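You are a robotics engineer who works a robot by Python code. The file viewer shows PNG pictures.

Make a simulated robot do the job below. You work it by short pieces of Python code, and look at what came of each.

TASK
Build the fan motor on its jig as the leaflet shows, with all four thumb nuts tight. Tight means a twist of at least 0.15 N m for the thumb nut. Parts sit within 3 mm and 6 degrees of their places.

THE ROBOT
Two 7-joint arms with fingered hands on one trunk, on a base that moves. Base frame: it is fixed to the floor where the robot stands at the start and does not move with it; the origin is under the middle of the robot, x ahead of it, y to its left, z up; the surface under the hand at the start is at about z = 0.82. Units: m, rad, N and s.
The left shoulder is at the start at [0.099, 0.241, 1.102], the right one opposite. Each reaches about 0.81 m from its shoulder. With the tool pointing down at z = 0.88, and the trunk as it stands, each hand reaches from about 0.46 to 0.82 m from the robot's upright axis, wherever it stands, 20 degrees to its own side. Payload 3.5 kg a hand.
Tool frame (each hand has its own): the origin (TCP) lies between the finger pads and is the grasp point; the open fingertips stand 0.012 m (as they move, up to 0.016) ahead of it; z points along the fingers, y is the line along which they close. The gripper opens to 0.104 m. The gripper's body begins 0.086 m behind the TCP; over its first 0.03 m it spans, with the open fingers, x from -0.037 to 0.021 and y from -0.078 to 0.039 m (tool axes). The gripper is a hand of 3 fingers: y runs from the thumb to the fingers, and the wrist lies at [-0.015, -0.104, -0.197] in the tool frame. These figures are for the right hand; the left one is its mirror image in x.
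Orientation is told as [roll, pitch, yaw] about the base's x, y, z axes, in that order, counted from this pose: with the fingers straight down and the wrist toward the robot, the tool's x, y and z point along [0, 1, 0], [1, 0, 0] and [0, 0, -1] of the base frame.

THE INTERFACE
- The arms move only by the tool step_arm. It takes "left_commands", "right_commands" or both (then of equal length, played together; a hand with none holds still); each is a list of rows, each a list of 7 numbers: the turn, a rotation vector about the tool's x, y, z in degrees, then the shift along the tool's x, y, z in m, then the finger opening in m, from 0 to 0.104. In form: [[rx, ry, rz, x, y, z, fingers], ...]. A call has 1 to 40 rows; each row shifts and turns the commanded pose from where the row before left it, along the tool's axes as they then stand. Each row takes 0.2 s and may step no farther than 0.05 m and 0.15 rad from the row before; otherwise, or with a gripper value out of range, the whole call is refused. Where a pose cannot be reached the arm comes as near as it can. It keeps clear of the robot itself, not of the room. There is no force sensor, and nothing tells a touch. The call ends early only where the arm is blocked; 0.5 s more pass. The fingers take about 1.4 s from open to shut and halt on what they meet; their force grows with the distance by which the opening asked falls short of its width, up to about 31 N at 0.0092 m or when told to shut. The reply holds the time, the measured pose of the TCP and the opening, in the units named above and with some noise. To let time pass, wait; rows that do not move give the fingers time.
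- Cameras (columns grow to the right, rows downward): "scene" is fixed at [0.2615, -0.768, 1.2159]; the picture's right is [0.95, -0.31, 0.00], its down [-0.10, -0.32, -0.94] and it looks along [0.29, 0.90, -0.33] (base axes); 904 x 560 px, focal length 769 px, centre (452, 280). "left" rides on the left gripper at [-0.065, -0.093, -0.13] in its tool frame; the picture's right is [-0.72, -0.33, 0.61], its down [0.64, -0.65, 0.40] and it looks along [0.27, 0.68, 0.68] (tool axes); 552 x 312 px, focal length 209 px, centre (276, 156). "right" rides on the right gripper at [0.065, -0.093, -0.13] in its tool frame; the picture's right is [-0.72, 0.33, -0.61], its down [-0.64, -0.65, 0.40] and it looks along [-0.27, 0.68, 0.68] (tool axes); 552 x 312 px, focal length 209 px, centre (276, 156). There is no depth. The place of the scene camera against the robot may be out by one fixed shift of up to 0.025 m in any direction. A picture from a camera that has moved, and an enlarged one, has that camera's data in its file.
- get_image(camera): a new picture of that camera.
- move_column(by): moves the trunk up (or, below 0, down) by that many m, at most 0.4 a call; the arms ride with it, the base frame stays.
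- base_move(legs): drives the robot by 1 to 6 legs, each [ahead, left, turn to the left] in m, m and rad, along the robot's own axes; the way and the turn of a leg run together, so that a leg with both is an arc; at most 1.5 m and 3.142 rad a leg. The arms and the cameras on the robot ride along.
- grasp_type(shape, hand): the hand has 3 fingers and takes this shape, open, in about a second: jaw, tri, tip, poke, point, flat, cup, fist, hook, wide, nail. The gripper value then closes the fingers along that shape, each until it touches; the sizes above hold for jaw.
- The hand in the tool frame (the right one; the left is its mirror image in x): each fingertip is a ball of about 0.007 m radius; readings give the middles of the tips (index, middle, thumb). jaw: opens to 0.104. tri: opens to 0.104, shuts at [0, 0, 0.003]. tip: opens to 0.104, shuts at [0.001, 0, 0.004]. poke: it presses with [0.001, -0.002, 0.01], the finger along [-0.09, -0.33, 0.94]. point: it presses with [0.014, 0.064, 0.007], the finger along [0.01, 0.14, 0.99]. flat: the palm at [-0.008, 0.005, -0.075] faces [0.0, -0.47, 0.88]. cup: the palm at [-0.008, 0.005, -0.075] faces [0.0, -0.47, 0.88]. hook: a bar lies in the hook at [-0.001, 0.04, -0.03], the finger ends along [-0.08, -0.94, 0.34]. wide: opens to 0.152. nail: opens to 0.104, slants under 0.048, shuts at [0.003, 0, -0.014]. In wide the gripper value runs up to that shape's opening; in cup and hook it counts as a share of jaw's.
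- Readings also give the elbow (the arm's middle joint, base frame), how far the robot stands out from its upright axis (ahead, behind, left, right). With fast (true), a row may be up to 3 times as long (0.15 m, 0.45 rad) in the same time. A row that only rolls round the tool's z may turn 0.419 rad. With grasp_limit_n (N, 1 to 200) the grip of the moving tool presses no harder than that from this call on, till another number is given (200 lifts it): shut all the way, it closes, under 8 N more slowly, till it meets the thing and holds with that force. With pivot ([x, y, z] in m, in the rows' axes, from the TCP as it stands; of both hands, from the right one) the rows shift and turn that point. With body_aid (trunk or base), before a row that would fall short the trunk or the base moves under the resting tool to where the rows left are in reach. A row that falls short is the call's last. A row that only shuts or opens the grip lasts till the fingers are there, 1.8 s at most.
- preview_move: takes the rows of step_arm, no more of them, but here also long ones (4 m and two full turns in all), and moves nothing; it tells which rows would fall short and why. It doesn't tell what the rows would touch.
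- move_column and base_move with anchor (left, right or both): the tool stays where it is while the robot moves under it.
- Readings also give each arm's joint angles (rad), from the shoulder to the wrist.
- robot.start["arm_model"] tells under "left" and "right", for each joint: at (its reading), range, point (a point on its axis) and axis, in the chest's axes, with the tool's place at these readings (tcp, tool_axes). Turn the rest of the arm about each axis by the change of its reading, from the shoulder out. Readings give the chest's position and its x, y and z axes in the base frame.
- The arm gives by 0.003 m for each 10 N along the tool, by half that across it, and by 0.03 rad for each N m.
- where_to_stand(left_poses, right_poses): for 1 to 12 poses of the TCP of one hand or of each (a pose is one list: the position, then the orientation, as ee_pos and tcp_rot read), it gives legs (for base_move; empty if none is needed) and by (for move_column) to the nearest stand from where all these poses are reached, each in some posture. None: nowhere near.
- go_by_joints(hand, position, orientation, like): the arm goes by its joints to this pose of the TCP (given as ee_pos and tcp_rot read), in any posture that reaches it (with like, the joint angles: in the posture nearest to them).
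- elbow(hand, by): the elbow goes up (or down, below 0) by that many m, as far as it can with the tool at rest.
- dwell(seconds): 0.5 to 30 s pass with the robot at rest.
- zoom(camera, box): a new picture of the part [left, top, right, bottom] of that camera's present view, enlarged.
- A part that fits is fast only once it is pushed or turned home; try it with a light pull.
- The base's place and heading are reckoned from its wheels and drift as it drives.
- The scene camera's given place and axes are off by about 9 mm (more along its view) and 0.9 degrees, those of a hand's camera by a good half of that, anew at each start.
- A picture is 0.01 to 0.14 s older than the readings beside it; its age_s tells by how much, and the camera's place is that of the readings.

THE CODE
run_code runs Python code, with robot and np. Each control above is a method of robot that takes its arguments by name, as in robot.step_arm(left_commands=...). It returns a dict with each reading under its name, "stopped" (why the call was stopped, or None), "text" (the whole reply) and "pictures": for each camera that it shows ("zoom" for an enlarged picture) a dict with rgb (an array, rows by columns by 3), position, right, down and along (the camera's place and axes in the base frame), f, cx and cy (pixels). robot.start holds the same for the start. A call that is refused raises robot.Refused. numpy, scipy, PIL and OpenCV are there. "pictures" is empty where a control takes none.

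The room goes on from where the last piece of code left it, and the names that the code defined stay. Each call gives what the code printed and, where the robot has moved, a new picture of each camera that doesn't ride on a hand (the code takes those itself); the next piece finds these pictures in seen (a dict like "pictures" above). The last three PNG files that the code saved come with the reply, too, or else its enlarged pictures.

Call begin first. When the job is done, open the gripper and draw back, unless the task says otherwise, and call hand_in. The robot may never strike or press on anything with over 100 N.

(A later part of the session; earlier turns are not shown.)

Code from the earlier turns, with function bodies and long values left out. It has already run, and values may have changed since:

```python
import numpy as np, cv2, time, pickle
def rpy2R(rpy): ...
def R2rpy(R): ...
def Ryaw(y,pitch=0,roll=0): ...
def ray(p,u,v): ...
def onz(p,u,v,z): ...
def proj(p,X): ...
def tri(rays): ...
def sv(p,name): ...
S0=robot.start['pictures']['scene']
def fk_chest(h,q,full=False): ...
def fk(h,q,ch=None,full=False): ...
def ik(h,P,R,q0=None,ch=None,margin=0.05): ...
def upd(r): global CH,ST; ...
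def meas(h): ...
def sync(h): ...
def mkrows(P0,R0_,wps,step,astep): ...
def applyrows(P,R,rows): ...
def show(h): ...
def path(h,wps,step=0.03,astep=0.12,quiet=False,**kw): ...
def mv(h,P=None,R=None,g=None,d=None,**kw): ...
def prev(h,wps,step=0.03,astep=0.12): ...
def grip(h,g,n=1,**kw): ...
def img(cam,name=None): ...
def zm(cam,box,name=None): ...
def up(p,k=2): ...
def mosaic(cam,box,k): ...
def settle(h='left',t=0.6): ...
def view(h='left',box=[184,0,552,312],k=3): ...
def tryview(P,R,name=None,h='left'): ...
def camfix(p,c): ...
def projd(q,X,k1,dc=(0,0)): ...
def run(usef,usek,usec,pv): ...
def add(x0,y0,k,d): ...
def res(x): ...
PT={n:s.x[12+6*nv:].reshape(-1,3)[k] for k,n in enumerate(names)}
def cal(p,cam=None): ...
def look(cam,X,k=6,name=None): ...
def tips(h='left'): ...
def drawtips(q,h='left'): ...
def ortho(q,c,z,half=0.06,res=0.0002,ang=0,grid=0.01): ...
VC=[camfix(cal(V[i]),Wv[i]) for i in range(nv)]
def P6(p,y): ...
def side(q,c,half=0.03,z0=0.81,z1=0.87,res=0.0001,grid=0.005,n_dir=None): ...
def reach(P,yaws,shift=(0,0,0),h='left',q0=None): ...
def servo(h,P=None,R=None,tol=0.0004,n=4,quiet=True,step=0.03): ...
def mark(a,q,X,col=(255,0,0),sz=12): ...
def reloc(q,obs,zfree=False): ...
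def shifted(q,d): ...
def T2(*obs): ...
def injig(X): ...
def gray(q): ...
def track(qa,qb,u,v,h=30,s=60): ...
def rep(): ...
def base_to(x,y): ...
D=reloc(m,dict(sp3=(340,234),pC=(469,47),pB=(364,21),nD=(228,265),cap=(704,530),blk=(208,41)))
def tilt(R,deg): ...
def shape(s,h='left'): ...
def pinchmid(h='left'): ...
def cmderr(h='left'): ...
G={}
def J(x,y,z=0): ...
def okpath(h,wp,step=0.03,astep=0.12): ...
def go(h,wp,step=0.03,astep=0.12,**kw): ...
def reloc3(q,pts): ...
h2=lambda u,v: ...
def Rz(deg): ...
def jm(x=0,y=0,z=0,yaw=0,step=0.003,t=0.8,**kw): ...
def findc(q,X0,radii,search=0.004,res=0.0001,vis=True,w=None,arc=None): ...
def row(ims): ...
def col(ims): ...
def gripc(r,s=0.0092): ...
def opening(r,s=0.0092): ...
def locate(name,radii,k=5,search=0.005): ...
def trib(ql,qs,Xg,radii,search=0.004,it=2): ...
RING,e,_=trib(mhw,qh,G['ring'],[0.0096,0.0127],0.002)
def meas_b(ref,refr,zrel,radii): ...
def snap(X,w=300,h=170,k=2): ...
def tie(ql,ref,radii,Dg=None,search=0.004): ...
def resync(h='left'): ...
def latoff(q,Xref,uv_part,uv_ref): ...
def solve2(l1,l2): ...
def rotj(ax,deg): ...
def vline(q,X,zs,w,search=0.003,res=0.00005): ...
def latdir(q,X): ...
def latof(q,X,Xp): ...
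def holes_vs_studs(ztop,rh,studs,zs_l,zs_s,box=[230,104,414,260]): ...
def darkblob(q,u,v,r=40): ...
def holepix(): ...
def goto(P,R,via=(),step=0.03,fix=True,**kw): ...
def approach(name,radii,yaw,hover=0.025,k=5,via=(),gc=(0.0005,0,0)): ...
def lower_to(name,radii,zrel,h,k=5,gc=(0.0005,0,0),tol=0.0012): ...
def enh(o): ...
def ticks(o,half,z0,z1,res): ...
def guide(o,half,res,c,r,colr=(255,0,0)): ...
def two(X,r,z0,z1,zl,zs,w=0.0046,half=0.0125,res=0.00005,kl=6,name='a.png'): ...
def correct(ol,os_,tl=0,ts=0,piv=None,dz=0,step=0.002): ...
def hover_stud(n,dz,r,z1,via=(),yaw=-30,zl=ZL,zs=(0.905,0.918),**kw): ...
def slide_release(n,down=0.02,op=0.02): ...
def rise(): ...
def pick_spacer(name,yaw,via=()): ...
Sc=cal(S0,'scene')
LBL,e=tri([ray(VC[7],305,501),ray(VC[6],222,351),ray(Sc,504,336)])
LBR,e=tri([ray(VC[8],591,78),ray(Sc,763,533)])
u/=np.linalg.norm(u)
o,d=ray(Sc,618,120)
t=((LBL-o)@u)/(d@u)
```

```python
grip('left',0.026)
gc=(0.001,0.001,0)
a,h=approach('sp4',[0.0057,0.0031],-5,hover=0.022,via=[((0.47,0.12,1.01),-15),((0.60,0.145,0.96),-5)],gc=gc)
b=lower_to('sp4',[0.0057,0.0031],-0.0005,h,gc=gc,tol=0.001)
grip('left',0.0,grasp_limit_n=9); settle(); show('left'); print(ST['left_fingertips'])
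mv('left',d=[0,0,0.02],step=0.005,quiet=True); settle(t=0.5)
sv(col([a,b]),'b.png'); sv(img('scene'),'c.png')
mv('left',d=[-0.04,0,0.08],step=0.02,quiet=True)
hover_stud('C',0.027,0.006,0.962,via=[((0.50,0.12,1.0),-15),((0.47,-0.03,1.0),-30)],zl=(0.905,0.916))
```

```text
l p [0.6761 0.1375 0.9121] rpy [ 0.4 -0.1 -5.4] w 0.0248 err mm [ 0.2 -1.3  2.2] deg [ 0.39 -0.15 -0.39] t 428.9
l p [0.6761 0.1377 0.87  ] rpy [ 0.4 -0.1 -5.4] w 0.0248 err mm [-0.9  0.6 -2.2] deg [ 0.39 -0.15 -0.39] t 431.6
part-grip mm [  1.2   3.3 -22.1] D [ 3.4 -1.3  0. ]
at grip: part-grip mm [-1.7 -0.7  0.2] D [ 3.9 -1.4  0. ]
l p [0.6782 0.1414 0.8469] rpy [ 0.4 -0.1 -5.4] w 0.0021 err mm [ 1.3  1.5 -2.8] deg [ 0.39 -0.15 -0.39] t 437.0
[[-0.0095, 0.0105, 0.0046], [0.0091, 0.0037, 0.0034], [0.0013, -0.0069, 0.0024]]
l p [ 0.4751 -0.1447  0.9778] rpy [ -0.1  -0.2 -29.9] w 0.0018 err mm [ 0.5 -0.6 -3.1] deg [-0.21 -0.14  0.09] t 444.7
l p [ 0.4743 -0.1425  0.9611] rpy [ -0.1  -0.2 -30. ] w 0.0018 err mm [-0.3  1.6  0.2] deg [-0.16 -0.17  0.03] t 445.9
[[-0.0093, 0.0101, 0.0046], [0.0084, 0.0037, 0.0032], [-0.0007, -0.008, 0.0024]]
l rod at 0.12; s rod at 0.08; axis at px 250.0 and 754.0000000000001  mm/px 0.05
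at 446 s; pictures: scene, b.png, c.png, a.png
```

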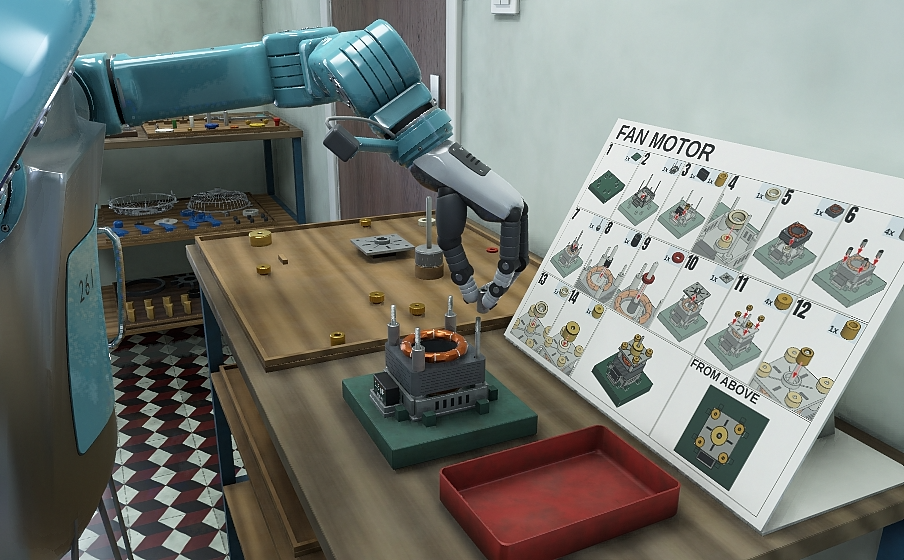

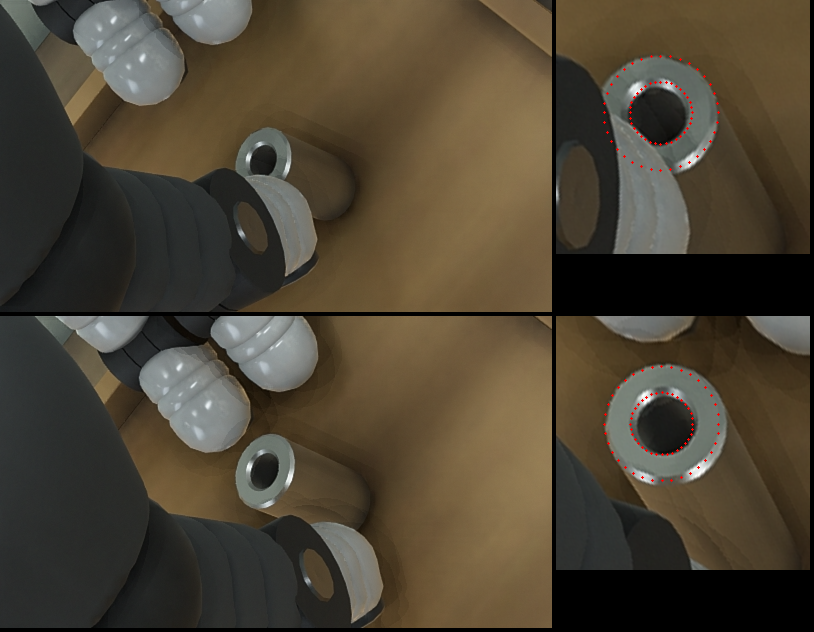

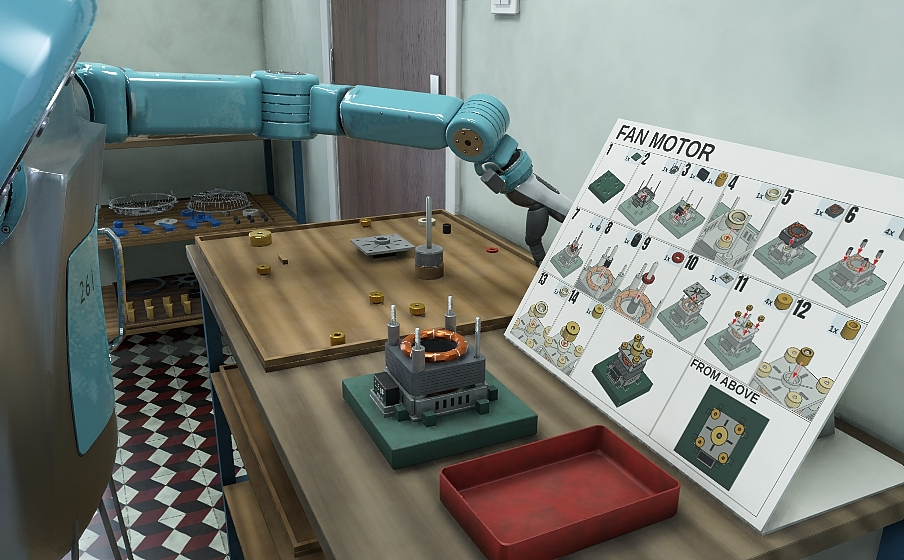

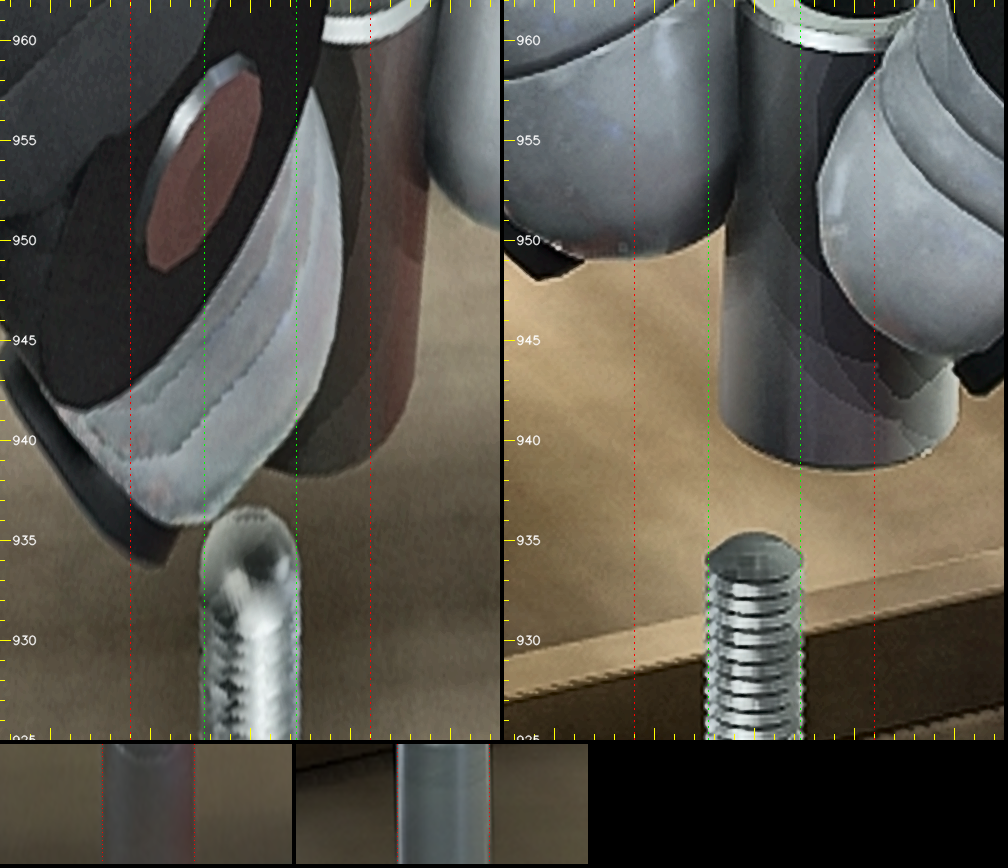

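```python
correct(2.2,4.2,4.8,2.7,0.02,-3)
two(G['tC'],0.006,0.925,0.955,(0.905,0.916),(0.905,0.918))
```

```text
move mm [-4.2   3.55 -3.07] tilt [ 1.2 -4.7]
l p [ 0.4709 -0.1385  0.9595] rpy [ -3.3  -3.2 -29.7] w 0.0018 err mm [0.5 2.1 1.6] deg [0.24 0.09 0.23] t 447.1
l rod at -0.02; s rod at 0.08; axis at px 250.0 and 754.0000000000001  mm/px 0.05
at 448 s; pictures: scene, a.png
```

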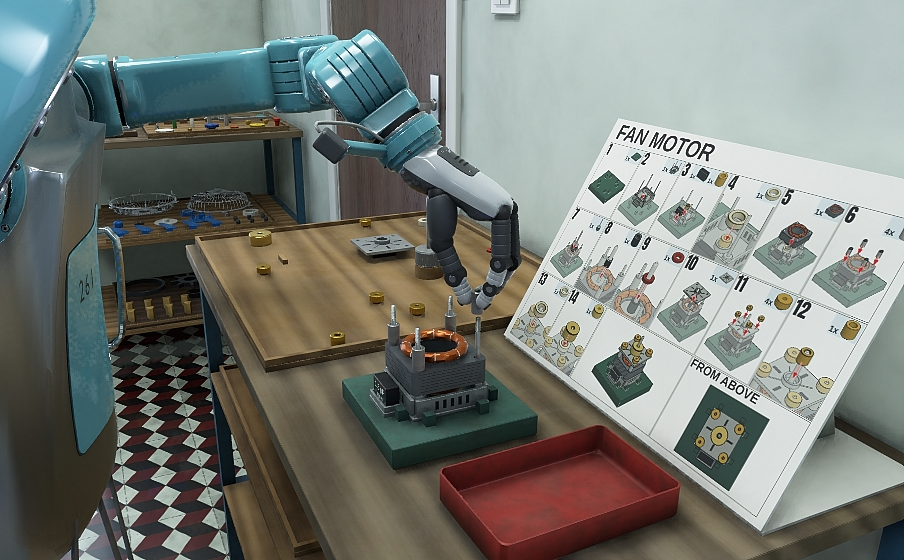

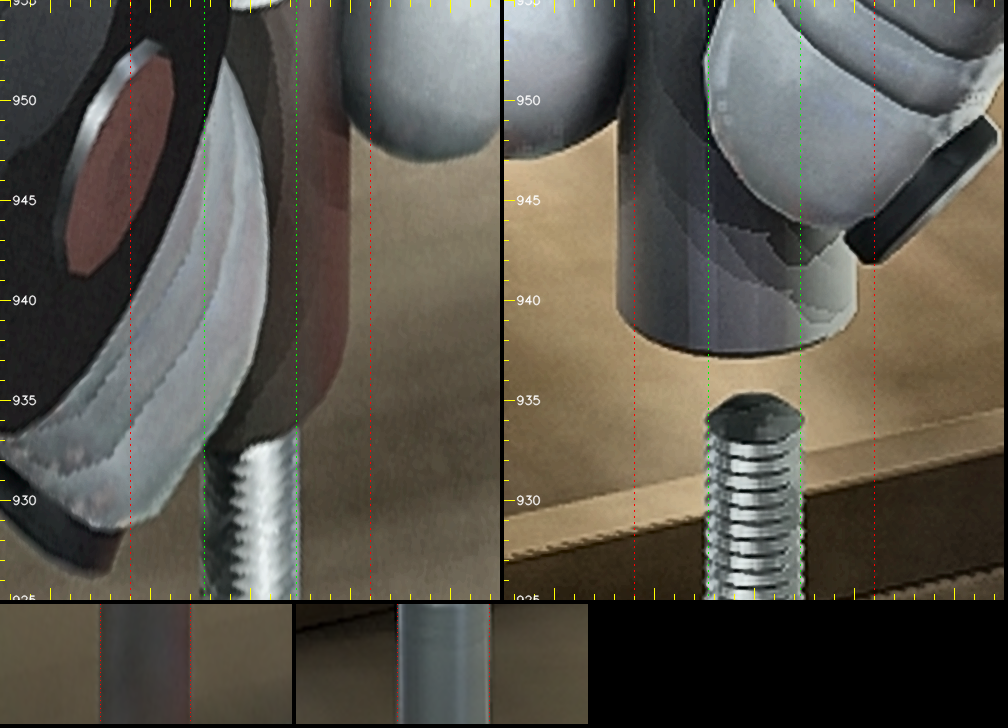

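```python
correct(-1.05,-0.85,dz=-2.5,step=0.001)
two(G['tC'],0.006,0.925,0.95,(0.905,0.916),(0.905,0.918))
```

```text
move mm [ 0.53 -1.07 -2.5 ] tilt [ 0. -0.]
l p [ 0.4692 -0.14    0.9566] rpy [ -3.3  -3.  -29.9] w 0.0018 err mm [-1.7  1.6  1.2] deg [0.32 0.24 0.05] t 448.6
l rod at -0.82; s rod at 0.08; axis at px 250.0 and 754.0000000000001  mm/px 0.05
at 449 s; pictures: scene, a.png
```

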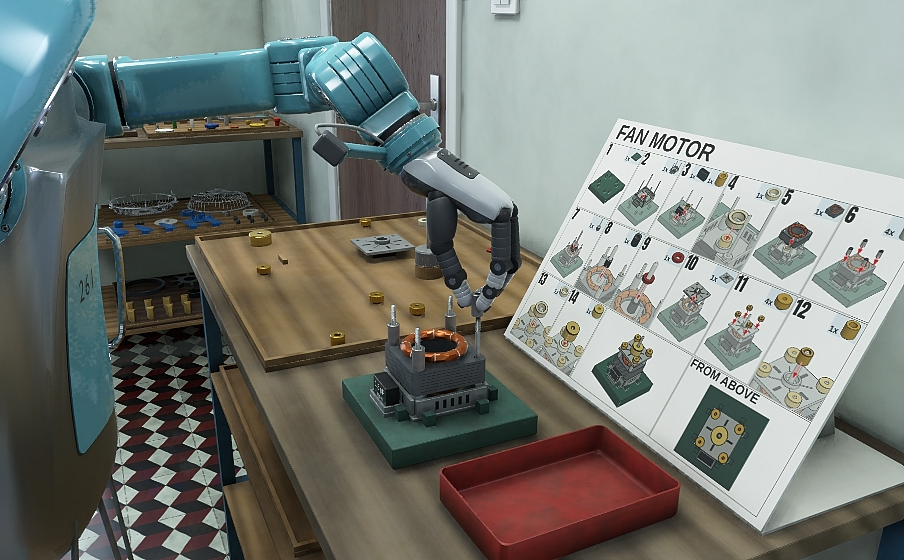

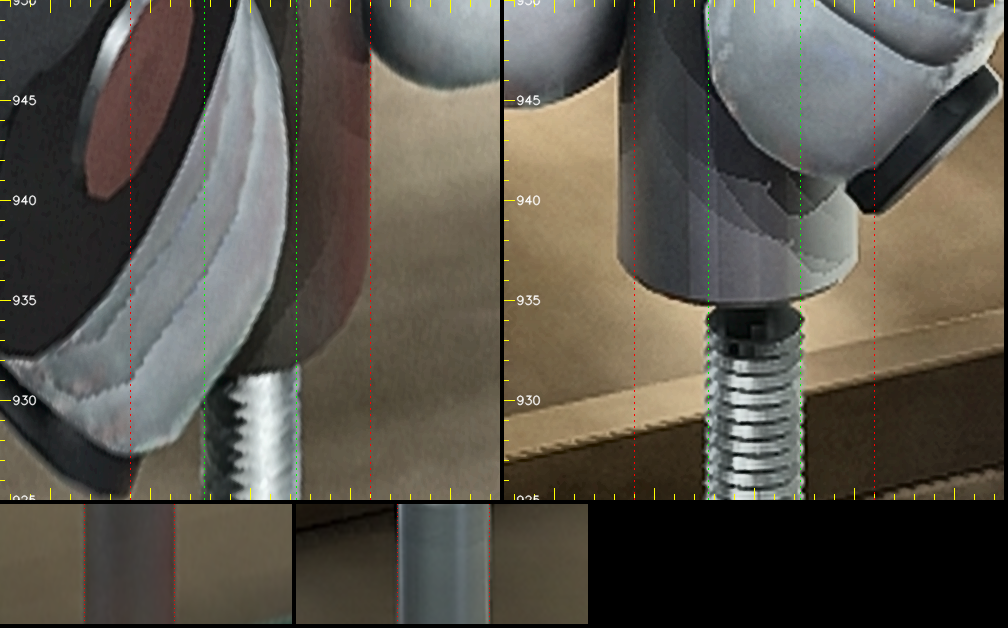

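```python
correct(0,-0.7,dz=0); correct(0,0,dz=-9,step=0.001)
two(G['tC'],0.006,0.92,0.95,(0.897,0.907),(0.905,0.918))
```

```text
move mm [ 0.73 -0.02  0.  ] tilt [ 0. -0.]
l p [ 0.4702 -0.1387  0.9551] rpy [ -3.3  -3.  -29.9] w 0.0018 err mm [-1.5  3.  -0.3] deg [0.32 0.24 0.05] t 449.9
move mm [ 0.  0. -9.] tilt [ 0. -0.]
l p [ 0.4698 -0.1379  0.9467] rpy [ -3.3  -3.  -29.9] w 0.0018 err mm [-1.9  3.8  0.3] deg [0.32 0.24 0.05] t 452.7
l rod at 1.18; s rod at 0.08; axis at px 250.0 and 754.0000000000001  mm/px 0.05
at 454 s; pictures: scene, a.png
```

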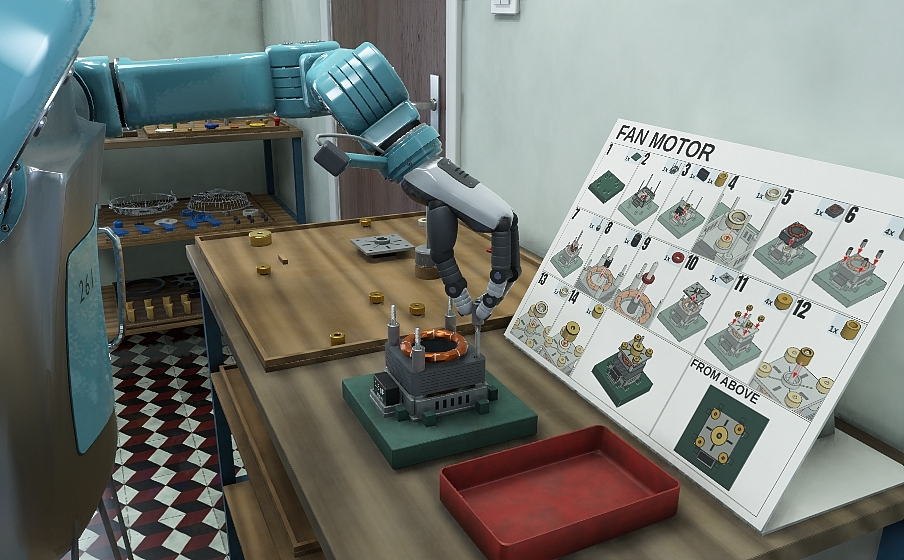

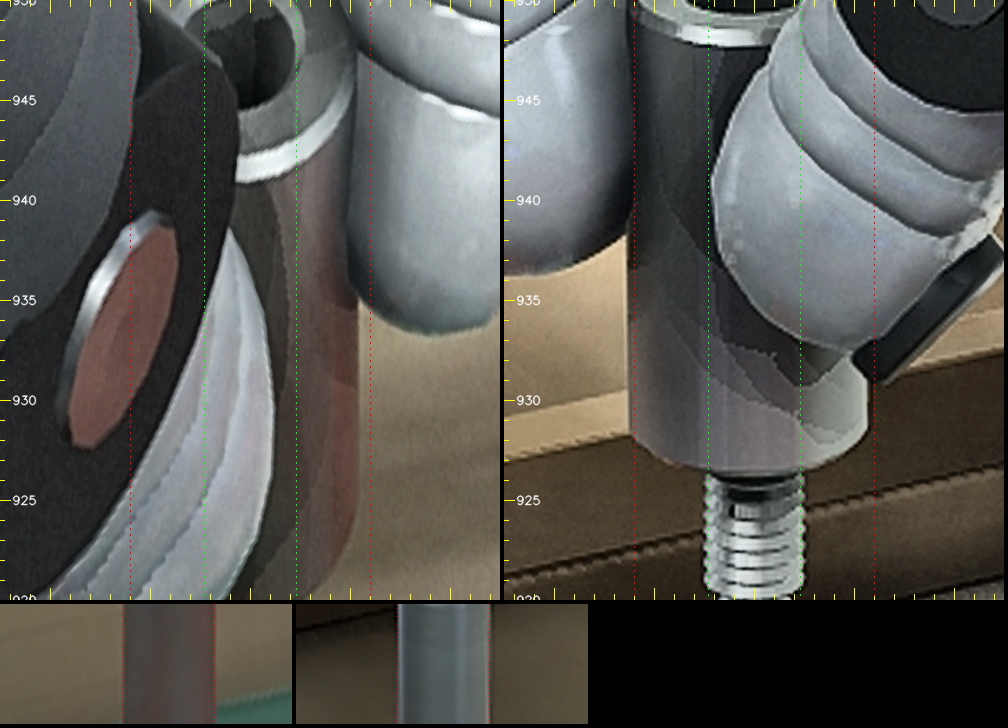

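```python
correct(-0.5,-0.3,dz=-5,step=0.0015); slide_release('C',0.018); rise()
shape('tip'); grip('left',0.008); print(ST['left_fingertips'],ST['left_grip_width']); grip('left',0.03); print(ST['left_fingertips'],ST['left_grip_width'])
goto(PT['rot']+D+[0,0,0.035],-30,via=[((0.47,0.1,1.01),-30)],fix=False)
qs=look('scene',PT['rot']-[0,0,0.06],5); q2=look('scene',J(0,0,70),6)
sv(row([side(qs,PT['rot'],0.03,0.82,0.955,0.00015),q2['rgb']]),'a.png')
ql=look('left',PT['rot']+D-[0,0,0.04],3); sv(up(ql),'b.png')
```

```text
move mm [ 0.14 -0.51 -5.  ] tilt [ 0. -0.]
l p [ 0.4703 -0.1394  0.9421] rpy [ -3.3  -3.  -29.9] w 0.0018 err mm [-1.5  2.8  0.7] deg [0.32 0.24 0.05] t 454.6
l p [ 0.4695 -0.1375  0.9239] rpy [ -3.3  -3.  -29.9] w 0.002 err mm [-2.3  4.7  0.5] deg [0.32 0.24 0.05] t 456.9
[[-0.0012, 0.0108, 0.0042], [0.0087, -0.0043, -0.046], [-0.0004, -0.012, 0.0029]] 0.0063
[[0.0005, 0.0216, 0.0038], [0.009, -0.003, -0.0465], [0.0001, -0.0217, 0.003]] 0.0253
l p [0.543  0.2818 0.9846] rpy [  0.1   0.1 -29.9] w 0.0253 err mm [0.1 0.3 1.6] deg [0.16 0.04 0.09] t 473.6
at 474 s; pictures: scene, c.png, a.png, b.png
```

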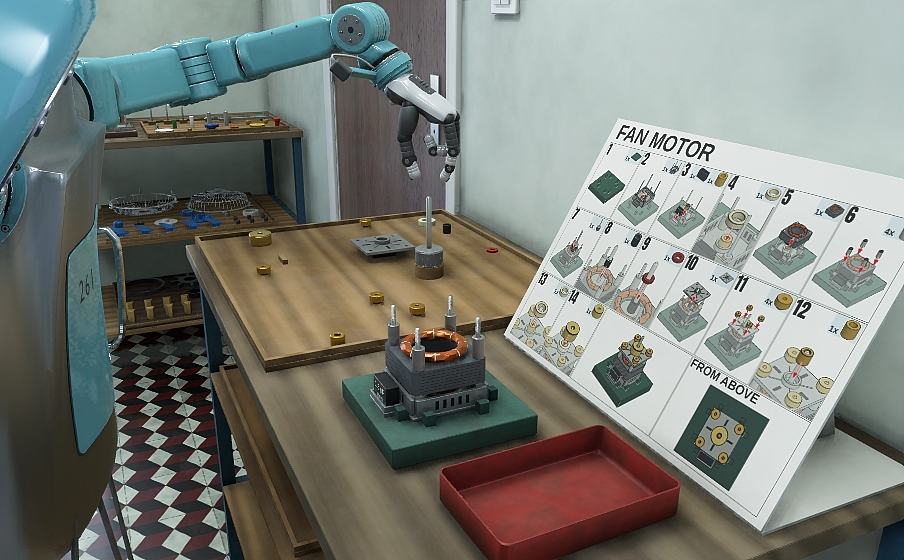

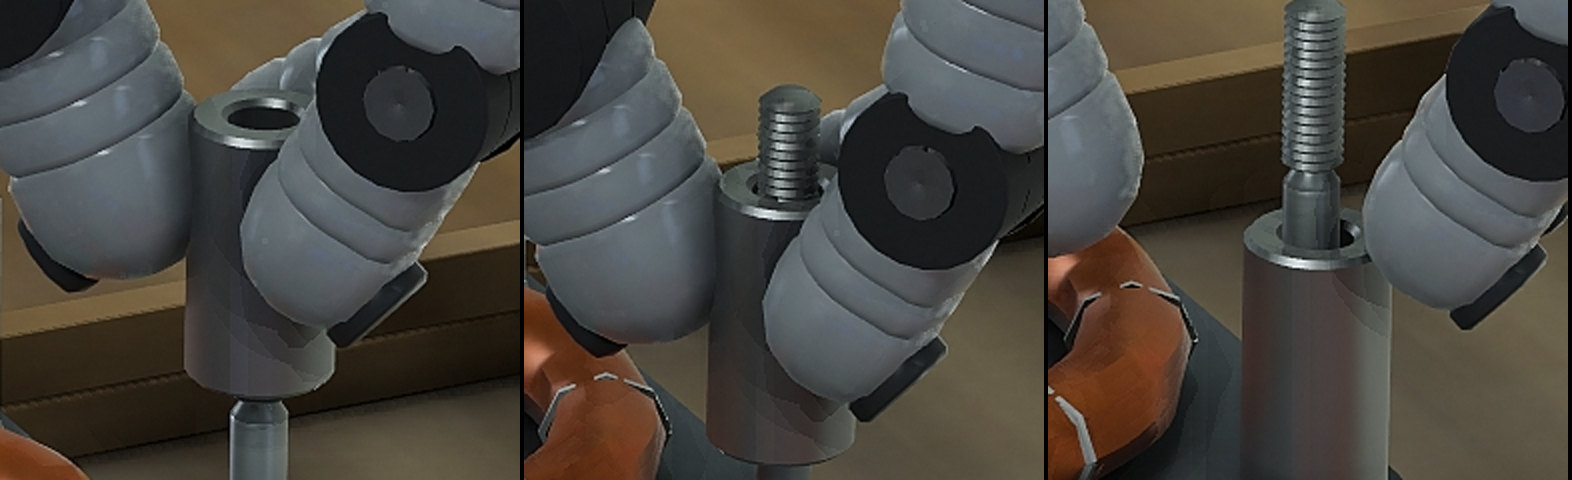

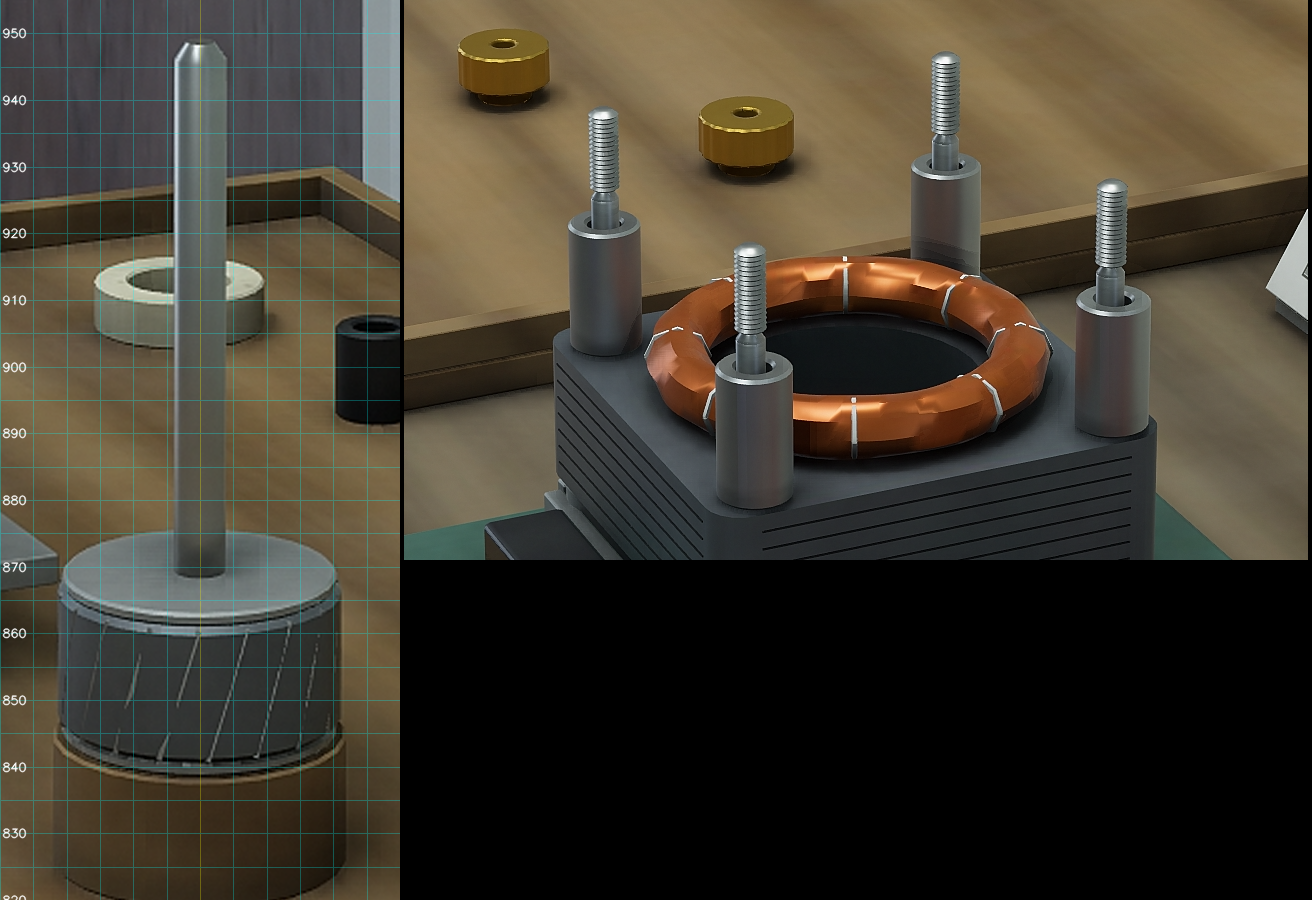

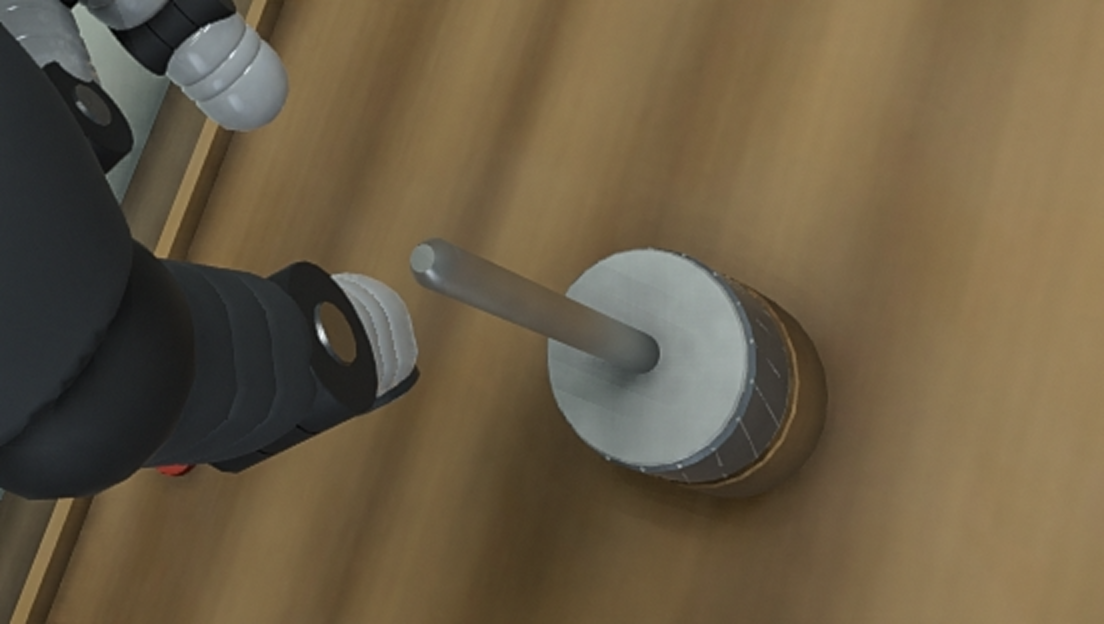

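```python
PT['rot'][2]=0.9485
gc=(-0.0003,-0.0003,0)
a,h=approach('rot',[0.002],-30,hover=0.018,gc=gc,k=6) if False else (None,None)
goto(PT['rot']+D+[0,0,0.014],-30,step=0.01)
def rod_in_hand(X,zl,zs,w):
    """where a vertical rod stands against the grip, from the hand camera (sideways) and its tip"""
    ql=look('left',X+D-[0,0,0.005],6); Xl,a=findc(ql,X+D,[0.002],0.004); return ql,Xl,a
ql,Xl,a=rod_in_hand(PT['rot'],None,None,0.0078); P,R=meas('left'); dd=Xl-(P+R@np.array(gc)); print(dd*1000,(Xl-PT['rot'])*1000)
mv('left',d=[dd[0],dd[1],0],quiet=True); mv('left',d=[0,0,dd[2]-0.008],step=0.005); settle()
ql2,Xl,a2=rod_in_hand(PT['rot'],None,None,0.0078); P,R=meas('left'); dd=Xl-(P+R@np.array(gc)); print(dd*1000,(Xl-PT['rot'])*1000,ST['left_fingertips'])
sv(col([row([ql['rgb'],a]),row([drawtips(ql2),a2]),snap(PT['rot']-[0,0,0.01],300,200)]),'a.png')
```

```text
l p [0.5428 0.2804 0.9604] rpy [  0.1   0.1 -29.9] w 0.0253 err mm [ 0.9 -1.9  0.4] deg [0.16 0.04 0.09] t 476.0
[  1.8587   1.0436 -11.9   ] [ 3.2933 -3.6916  0.    ]
l p [0.5434 0.2821 0.9404] rpy [  0.1   0.1 -29.9] w 0.0253 err mm [-0.4 -1.2  0.3] deg [0.16 0.04 0.09] t 477.8
[1.8587 0.4436 8.1   ] [ 3.8933 -2.4916  0.    ] [[0.0005, 0.0216, 0.0038], [0.009, -0.003, -0.0465], [-0.0003, -0.0231, 0.003]]
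at 478 s; pictures: scene, a.png
```

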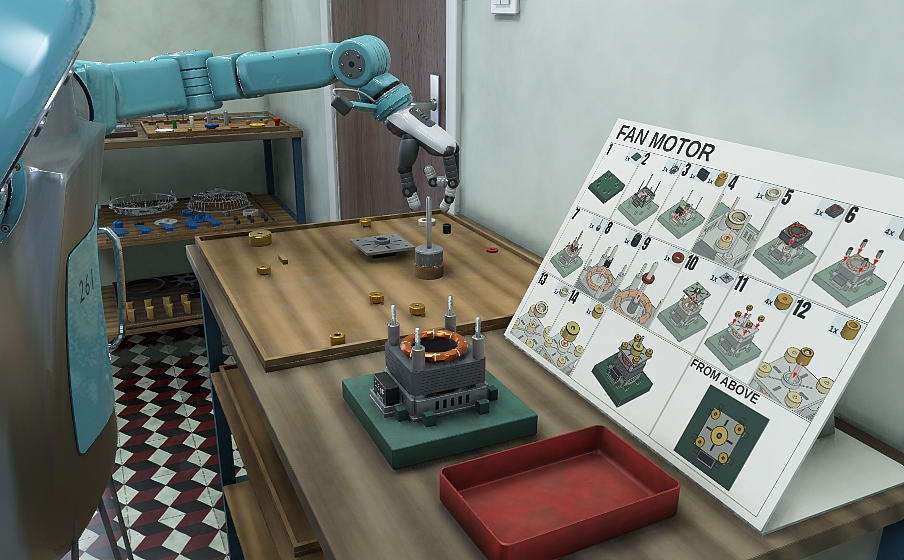

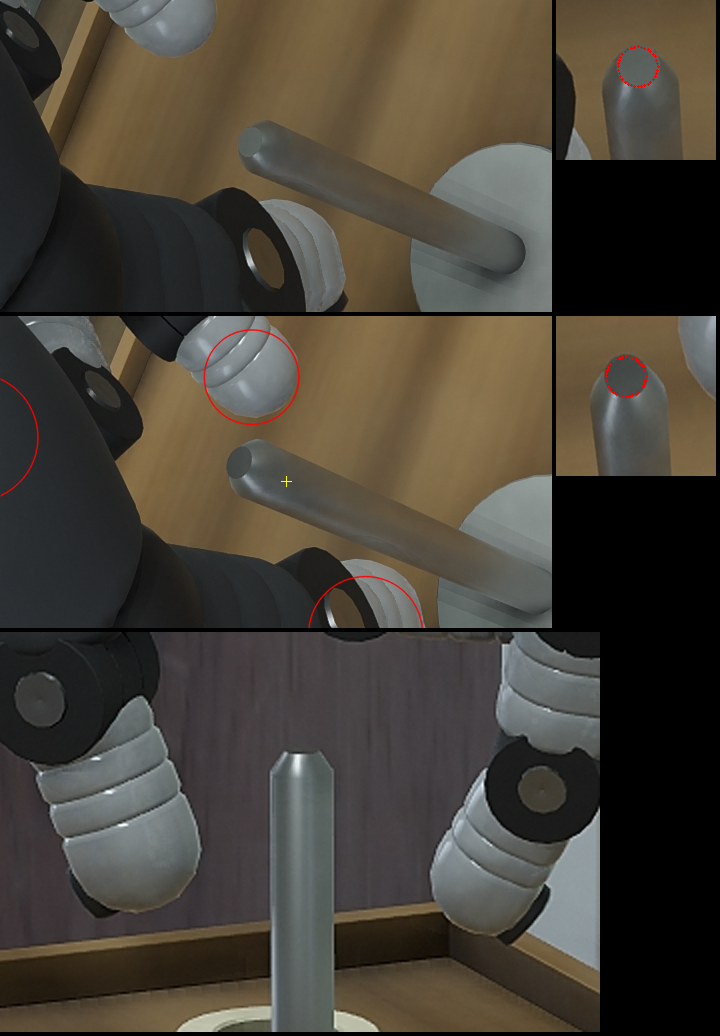

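```python
D=np.array([0.0016,-0.0032,0.0018]); Dj=np.array([0.0012,-0.003,0.0018])
mv('left',d=[-0.0014,0.0012,0],quiet=True); settle()
a=snap(PT['rot']-[0,0,0.01],300,200)
grip('left',0.0,grasp_limit_n=20); settle(); show('left'); print(ST['left_fingertips'])
b=snap(PT['rot']-[0,0,0.01],300,200)
mv('left',d=[0,0,0.012],step=0.003); settle(); print(ST['left_fingertips'])
qs=look('scene',PT['rot']-[0,0,0.05],5)
sv(row([col([a,b]),side(qs,PT['rot'],0.03,0.82,0.965,0.00018)]),'a.png')
```

```text
l p [0.5424 0.2825 0.9386] rpy [  0.1   0.1 -29.9] w 0.0009 err mm [ 0.  -2.  -1.5] deg [0.16 0.04 0.09] t 482.1
[[-0.0016, 0.0076, 0.0037], [0.0095, -0.0021, -0.0577], [0.0, -0.0084, 0.0034]]
l p [0.5436 0.2829 0.9504] rpy [  0.1   0.1 -29.9] w 0.0009 err mm [ 1.2 -1.6 -1.7] deg [0.16 0.04 0.09] t 483.8
[[-0.0006, 0.0076, 0.0038], [0.0095, -0.0021, -0.0577], [0.0, -0.0084, 0.0034]]
at 484 s; pictures: scene, a.png
```

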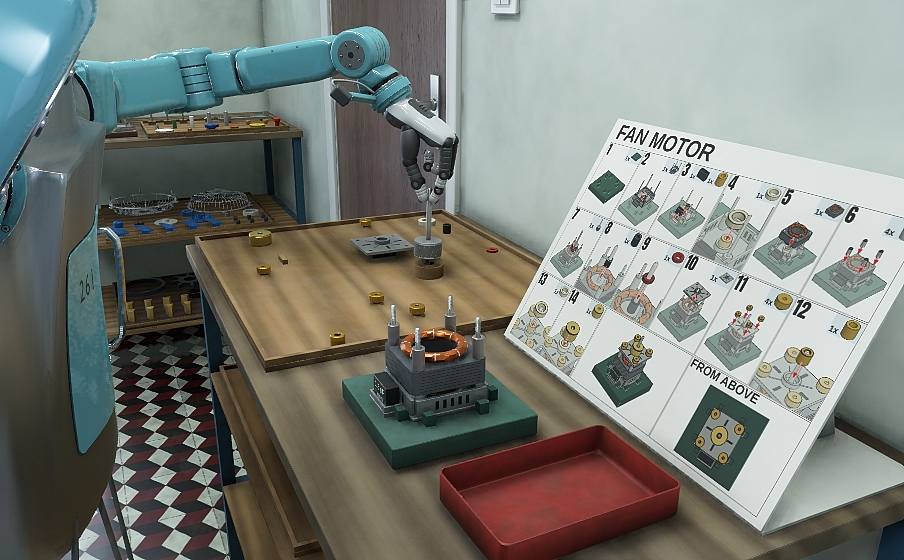

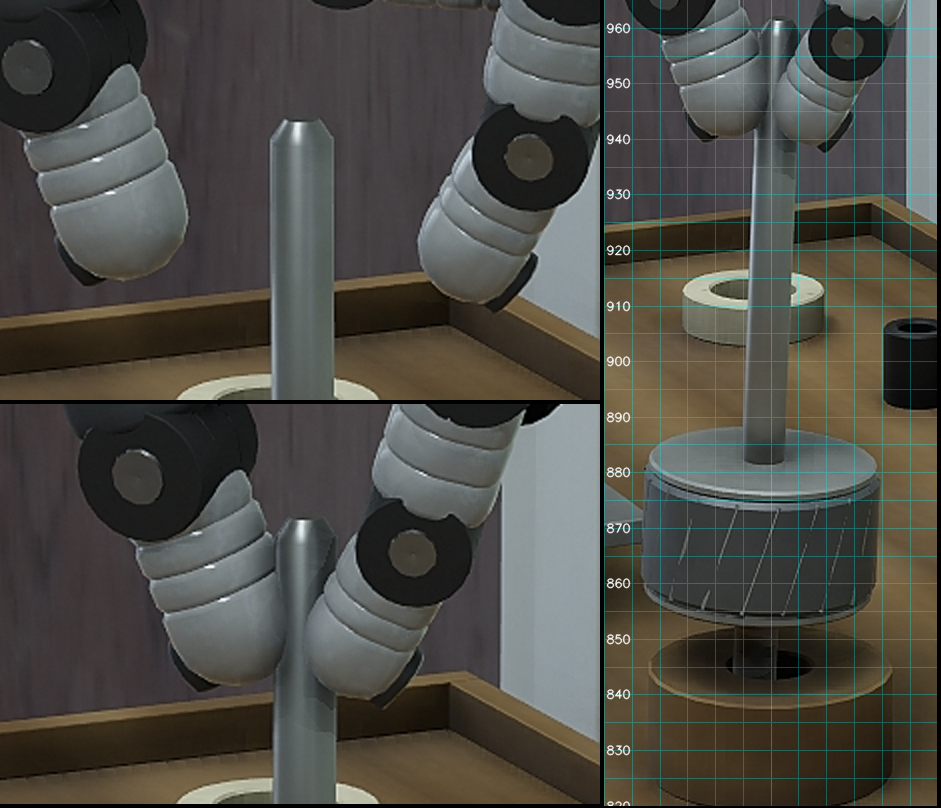

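```python
mv('left',d=[0,0,0.02],step=0.004); mv('left',d=[0,0,0.10],step=0.015); settle(); print(ST['left_fingertips'])
HB=RING.copy()
goto(np.r_[HB[:2]+Dj[:2],1.065],-30,via=[((0.47,0.1,1.075),-30)],step=0.015); settle(t=1); print(ST['left_fingertips'])
P=meas('left')[0]
qs=cal(mosaic('scene',[360,160,510,345],6)); ql=cal(mosaic('left',[260,140,444,244],6))
sv(row([side(ql,P,0.03,0.93,1.08,0.00018),side(qs,P-Dj,0.03,0.93,1.08,0.00018)]),'a.png'); sv(ql,'b.png')
```

```text
l p [0.5429 0.285  0.9726] rpy [  0.1   0.1 -29.9] w 0.0009 err mm [0.5 0.5 0.5] deg [0.16 0.04 0.09] t 485.9
l p [0.542  0.2826 1.0737] rpy [  0.1   0.1 -29.9] w 0.0009 err mm [-0.4 -1.9  1.6] deg [0.16 0.04 0.09] t 487.7
[[-0.0006, 0.0076, 0.0038], [0.0095, -0.0021, -0.0577], [-0.0014, -0.0076, 0.003]]
l p [ 0.4402 -0.1172  1.0649] rpy [  0.1   0.1 -29.9] w 0.0008 err mm [ 1.6 -1.  -2.6] deg [0.16 0.04 0.09] t 495.9
[[-0.0023, 0.0029, 0.0019], [0.0095, -0.0021, -0.0577], [0.0009, -0.0043, 0.0019]]
at 497 s; pictures: scene, a.png, b.png
```

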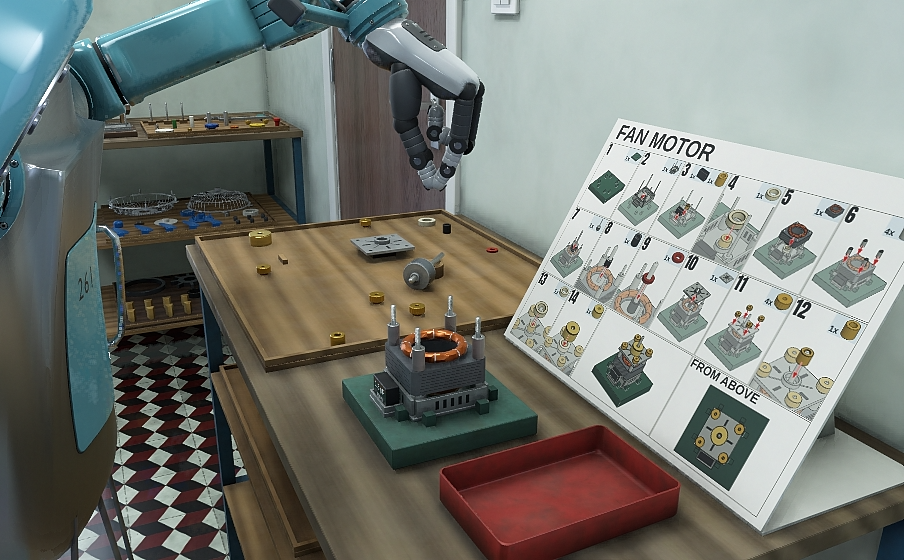

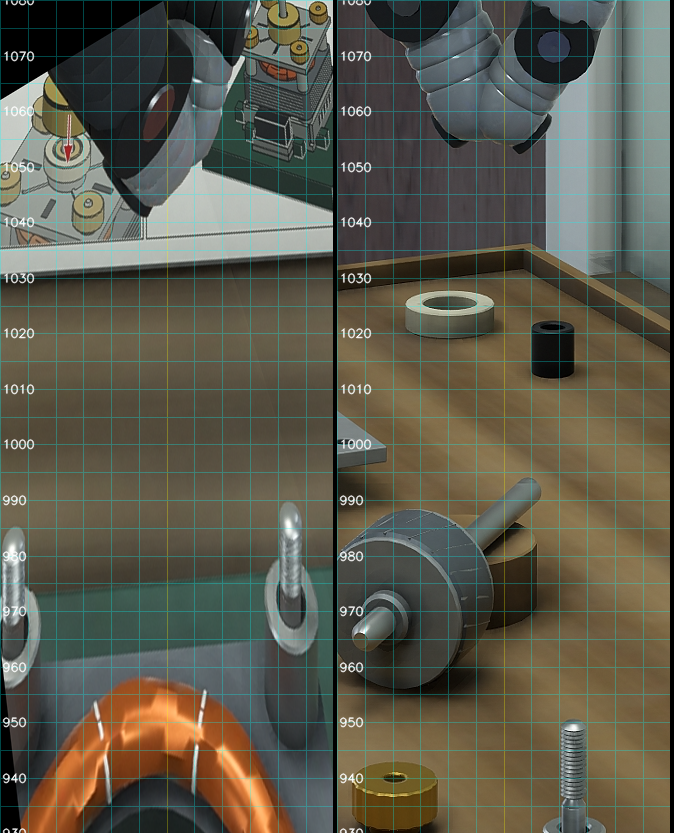

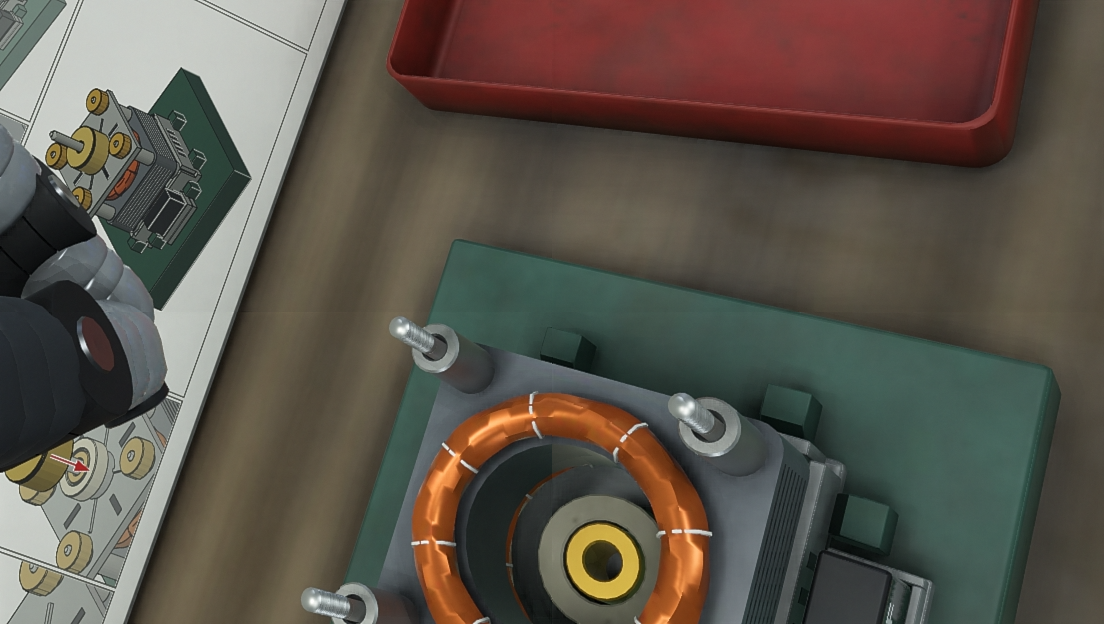

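```python
shape('jaw')
goto((0.53,0.30,0.97),-40,via=[((0.47,0.1,1.03),-35)],fix=False)
m=cal(mosaic('left',[230,78,506,312],4)); sv(m,'a.png')
qs=cal(mosaic('scene',[340,190,510,310],5)); a=qs['rgb'].copy(); mark(a,qs,[PT[n] for n in ['nA','nB','pA','pB','pC','pD','red','blk','f2','nD']]); sv(a[:700,:1100],'b.png')
```

```text
l p [0.5294 0.2998 0.9703] rpy [ -0.1   0.1 -40.1] w 0.102 err mm [-0.6 -0.2  0.3] deg [-0.05  0.12 -0.11] t 502.0
at 502 s; pictures: scene, a.png, b.png
```

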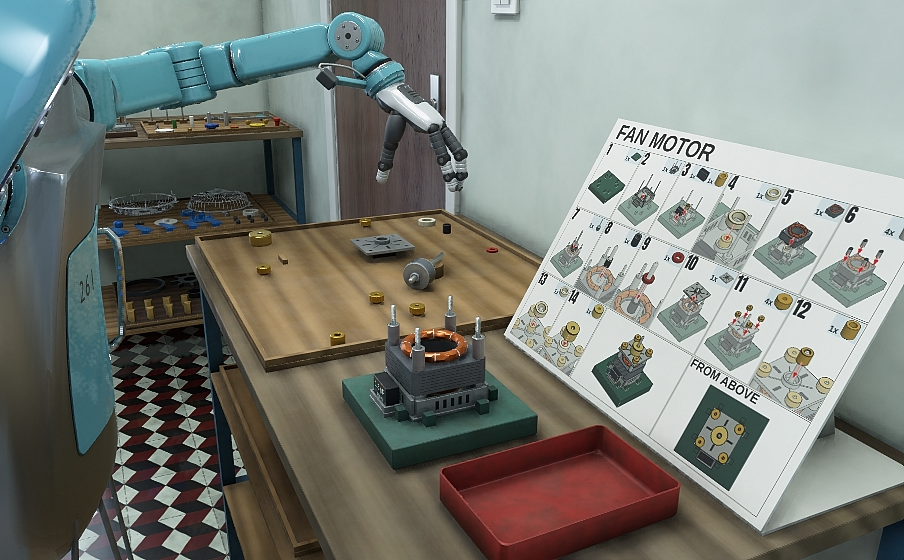

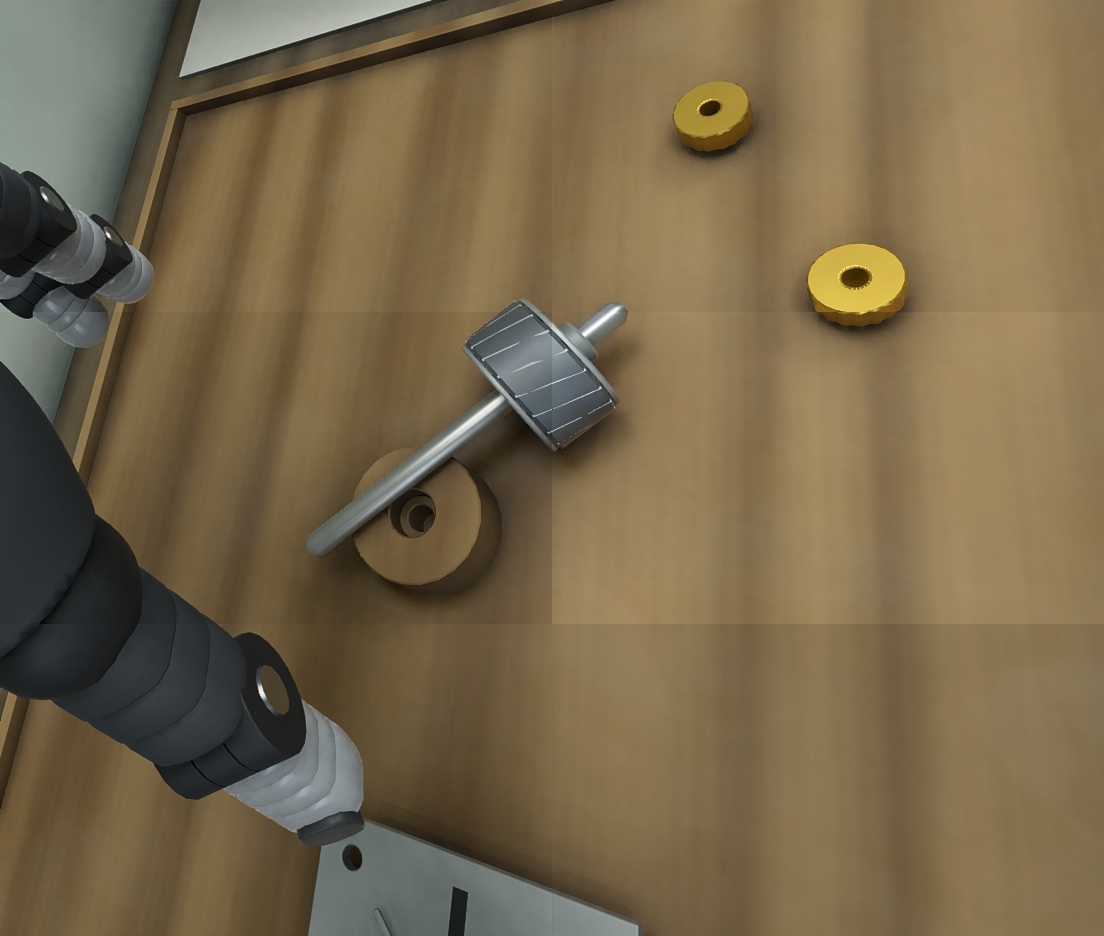

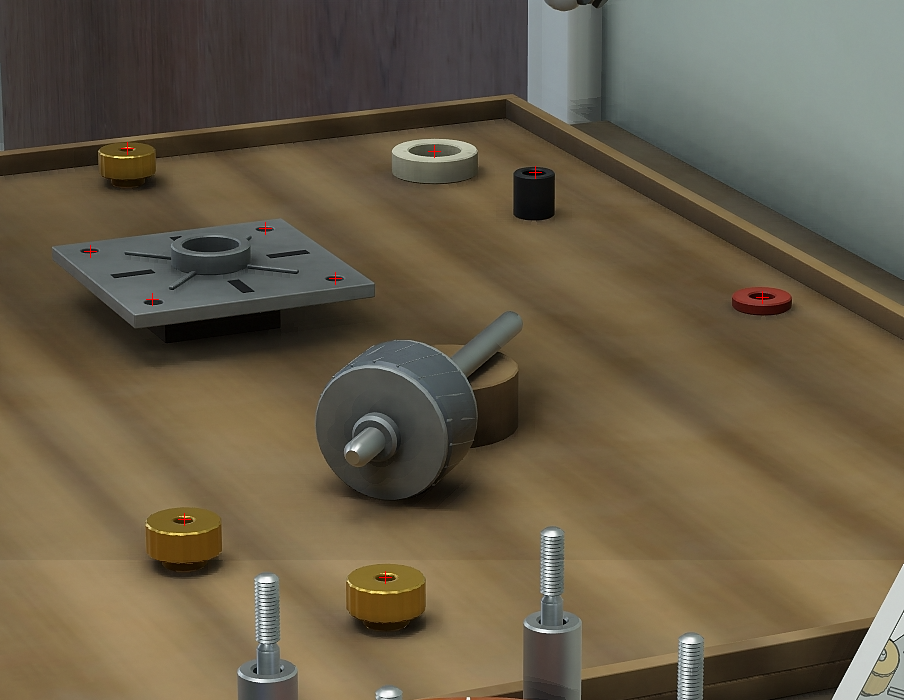

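```python
mw=reloc3(m,[(PT['nA'],(856,277)),(PT['nB'],(709,107)),(PT['pA'],(352,857))])
Ts,e1=T2((mw,623,310),(qs,354,455)); Tl,e2=T2((mw,314,547),(qs,516,318)); print(Ts,e1,Tl,e2,np.linalg.norm(Tl-Ts))
ax=(Tl-Ts)/np.linalg.norm(Tl-Ts); print(ax,np.degrees(np.arctan2(ax[1],ax[0])),np.degrees(np.arcsin(ax[2])))
CUP,a=findc(mw,[0.541,0.285,0.845],[0.0218,0.008],0.004); print(CUP)
hd=np.degrees(np.arctan2(ax[1],ax[0]))
sv(row([ortho(mw,(Ts+Tl)/2,0.849,0.07,0.00018,hd),a]),'a.png')
```

```text
reloc3 mm [ 1.63 -3.82  1.08] res [-1.5 -1.8  0.1  0.5  1.4  1.4]
[0.4932 0.2109 0.847 ] 0.98 [0.5683 0.3044 0.8518] 1.39 0.1199887556847321
[0.6256 0.7791 0.0401] 51.23365440381439 2.3005285834580746
[0.5412 0.2845 0.845 ]
at 502 s; pictures: a.png
```

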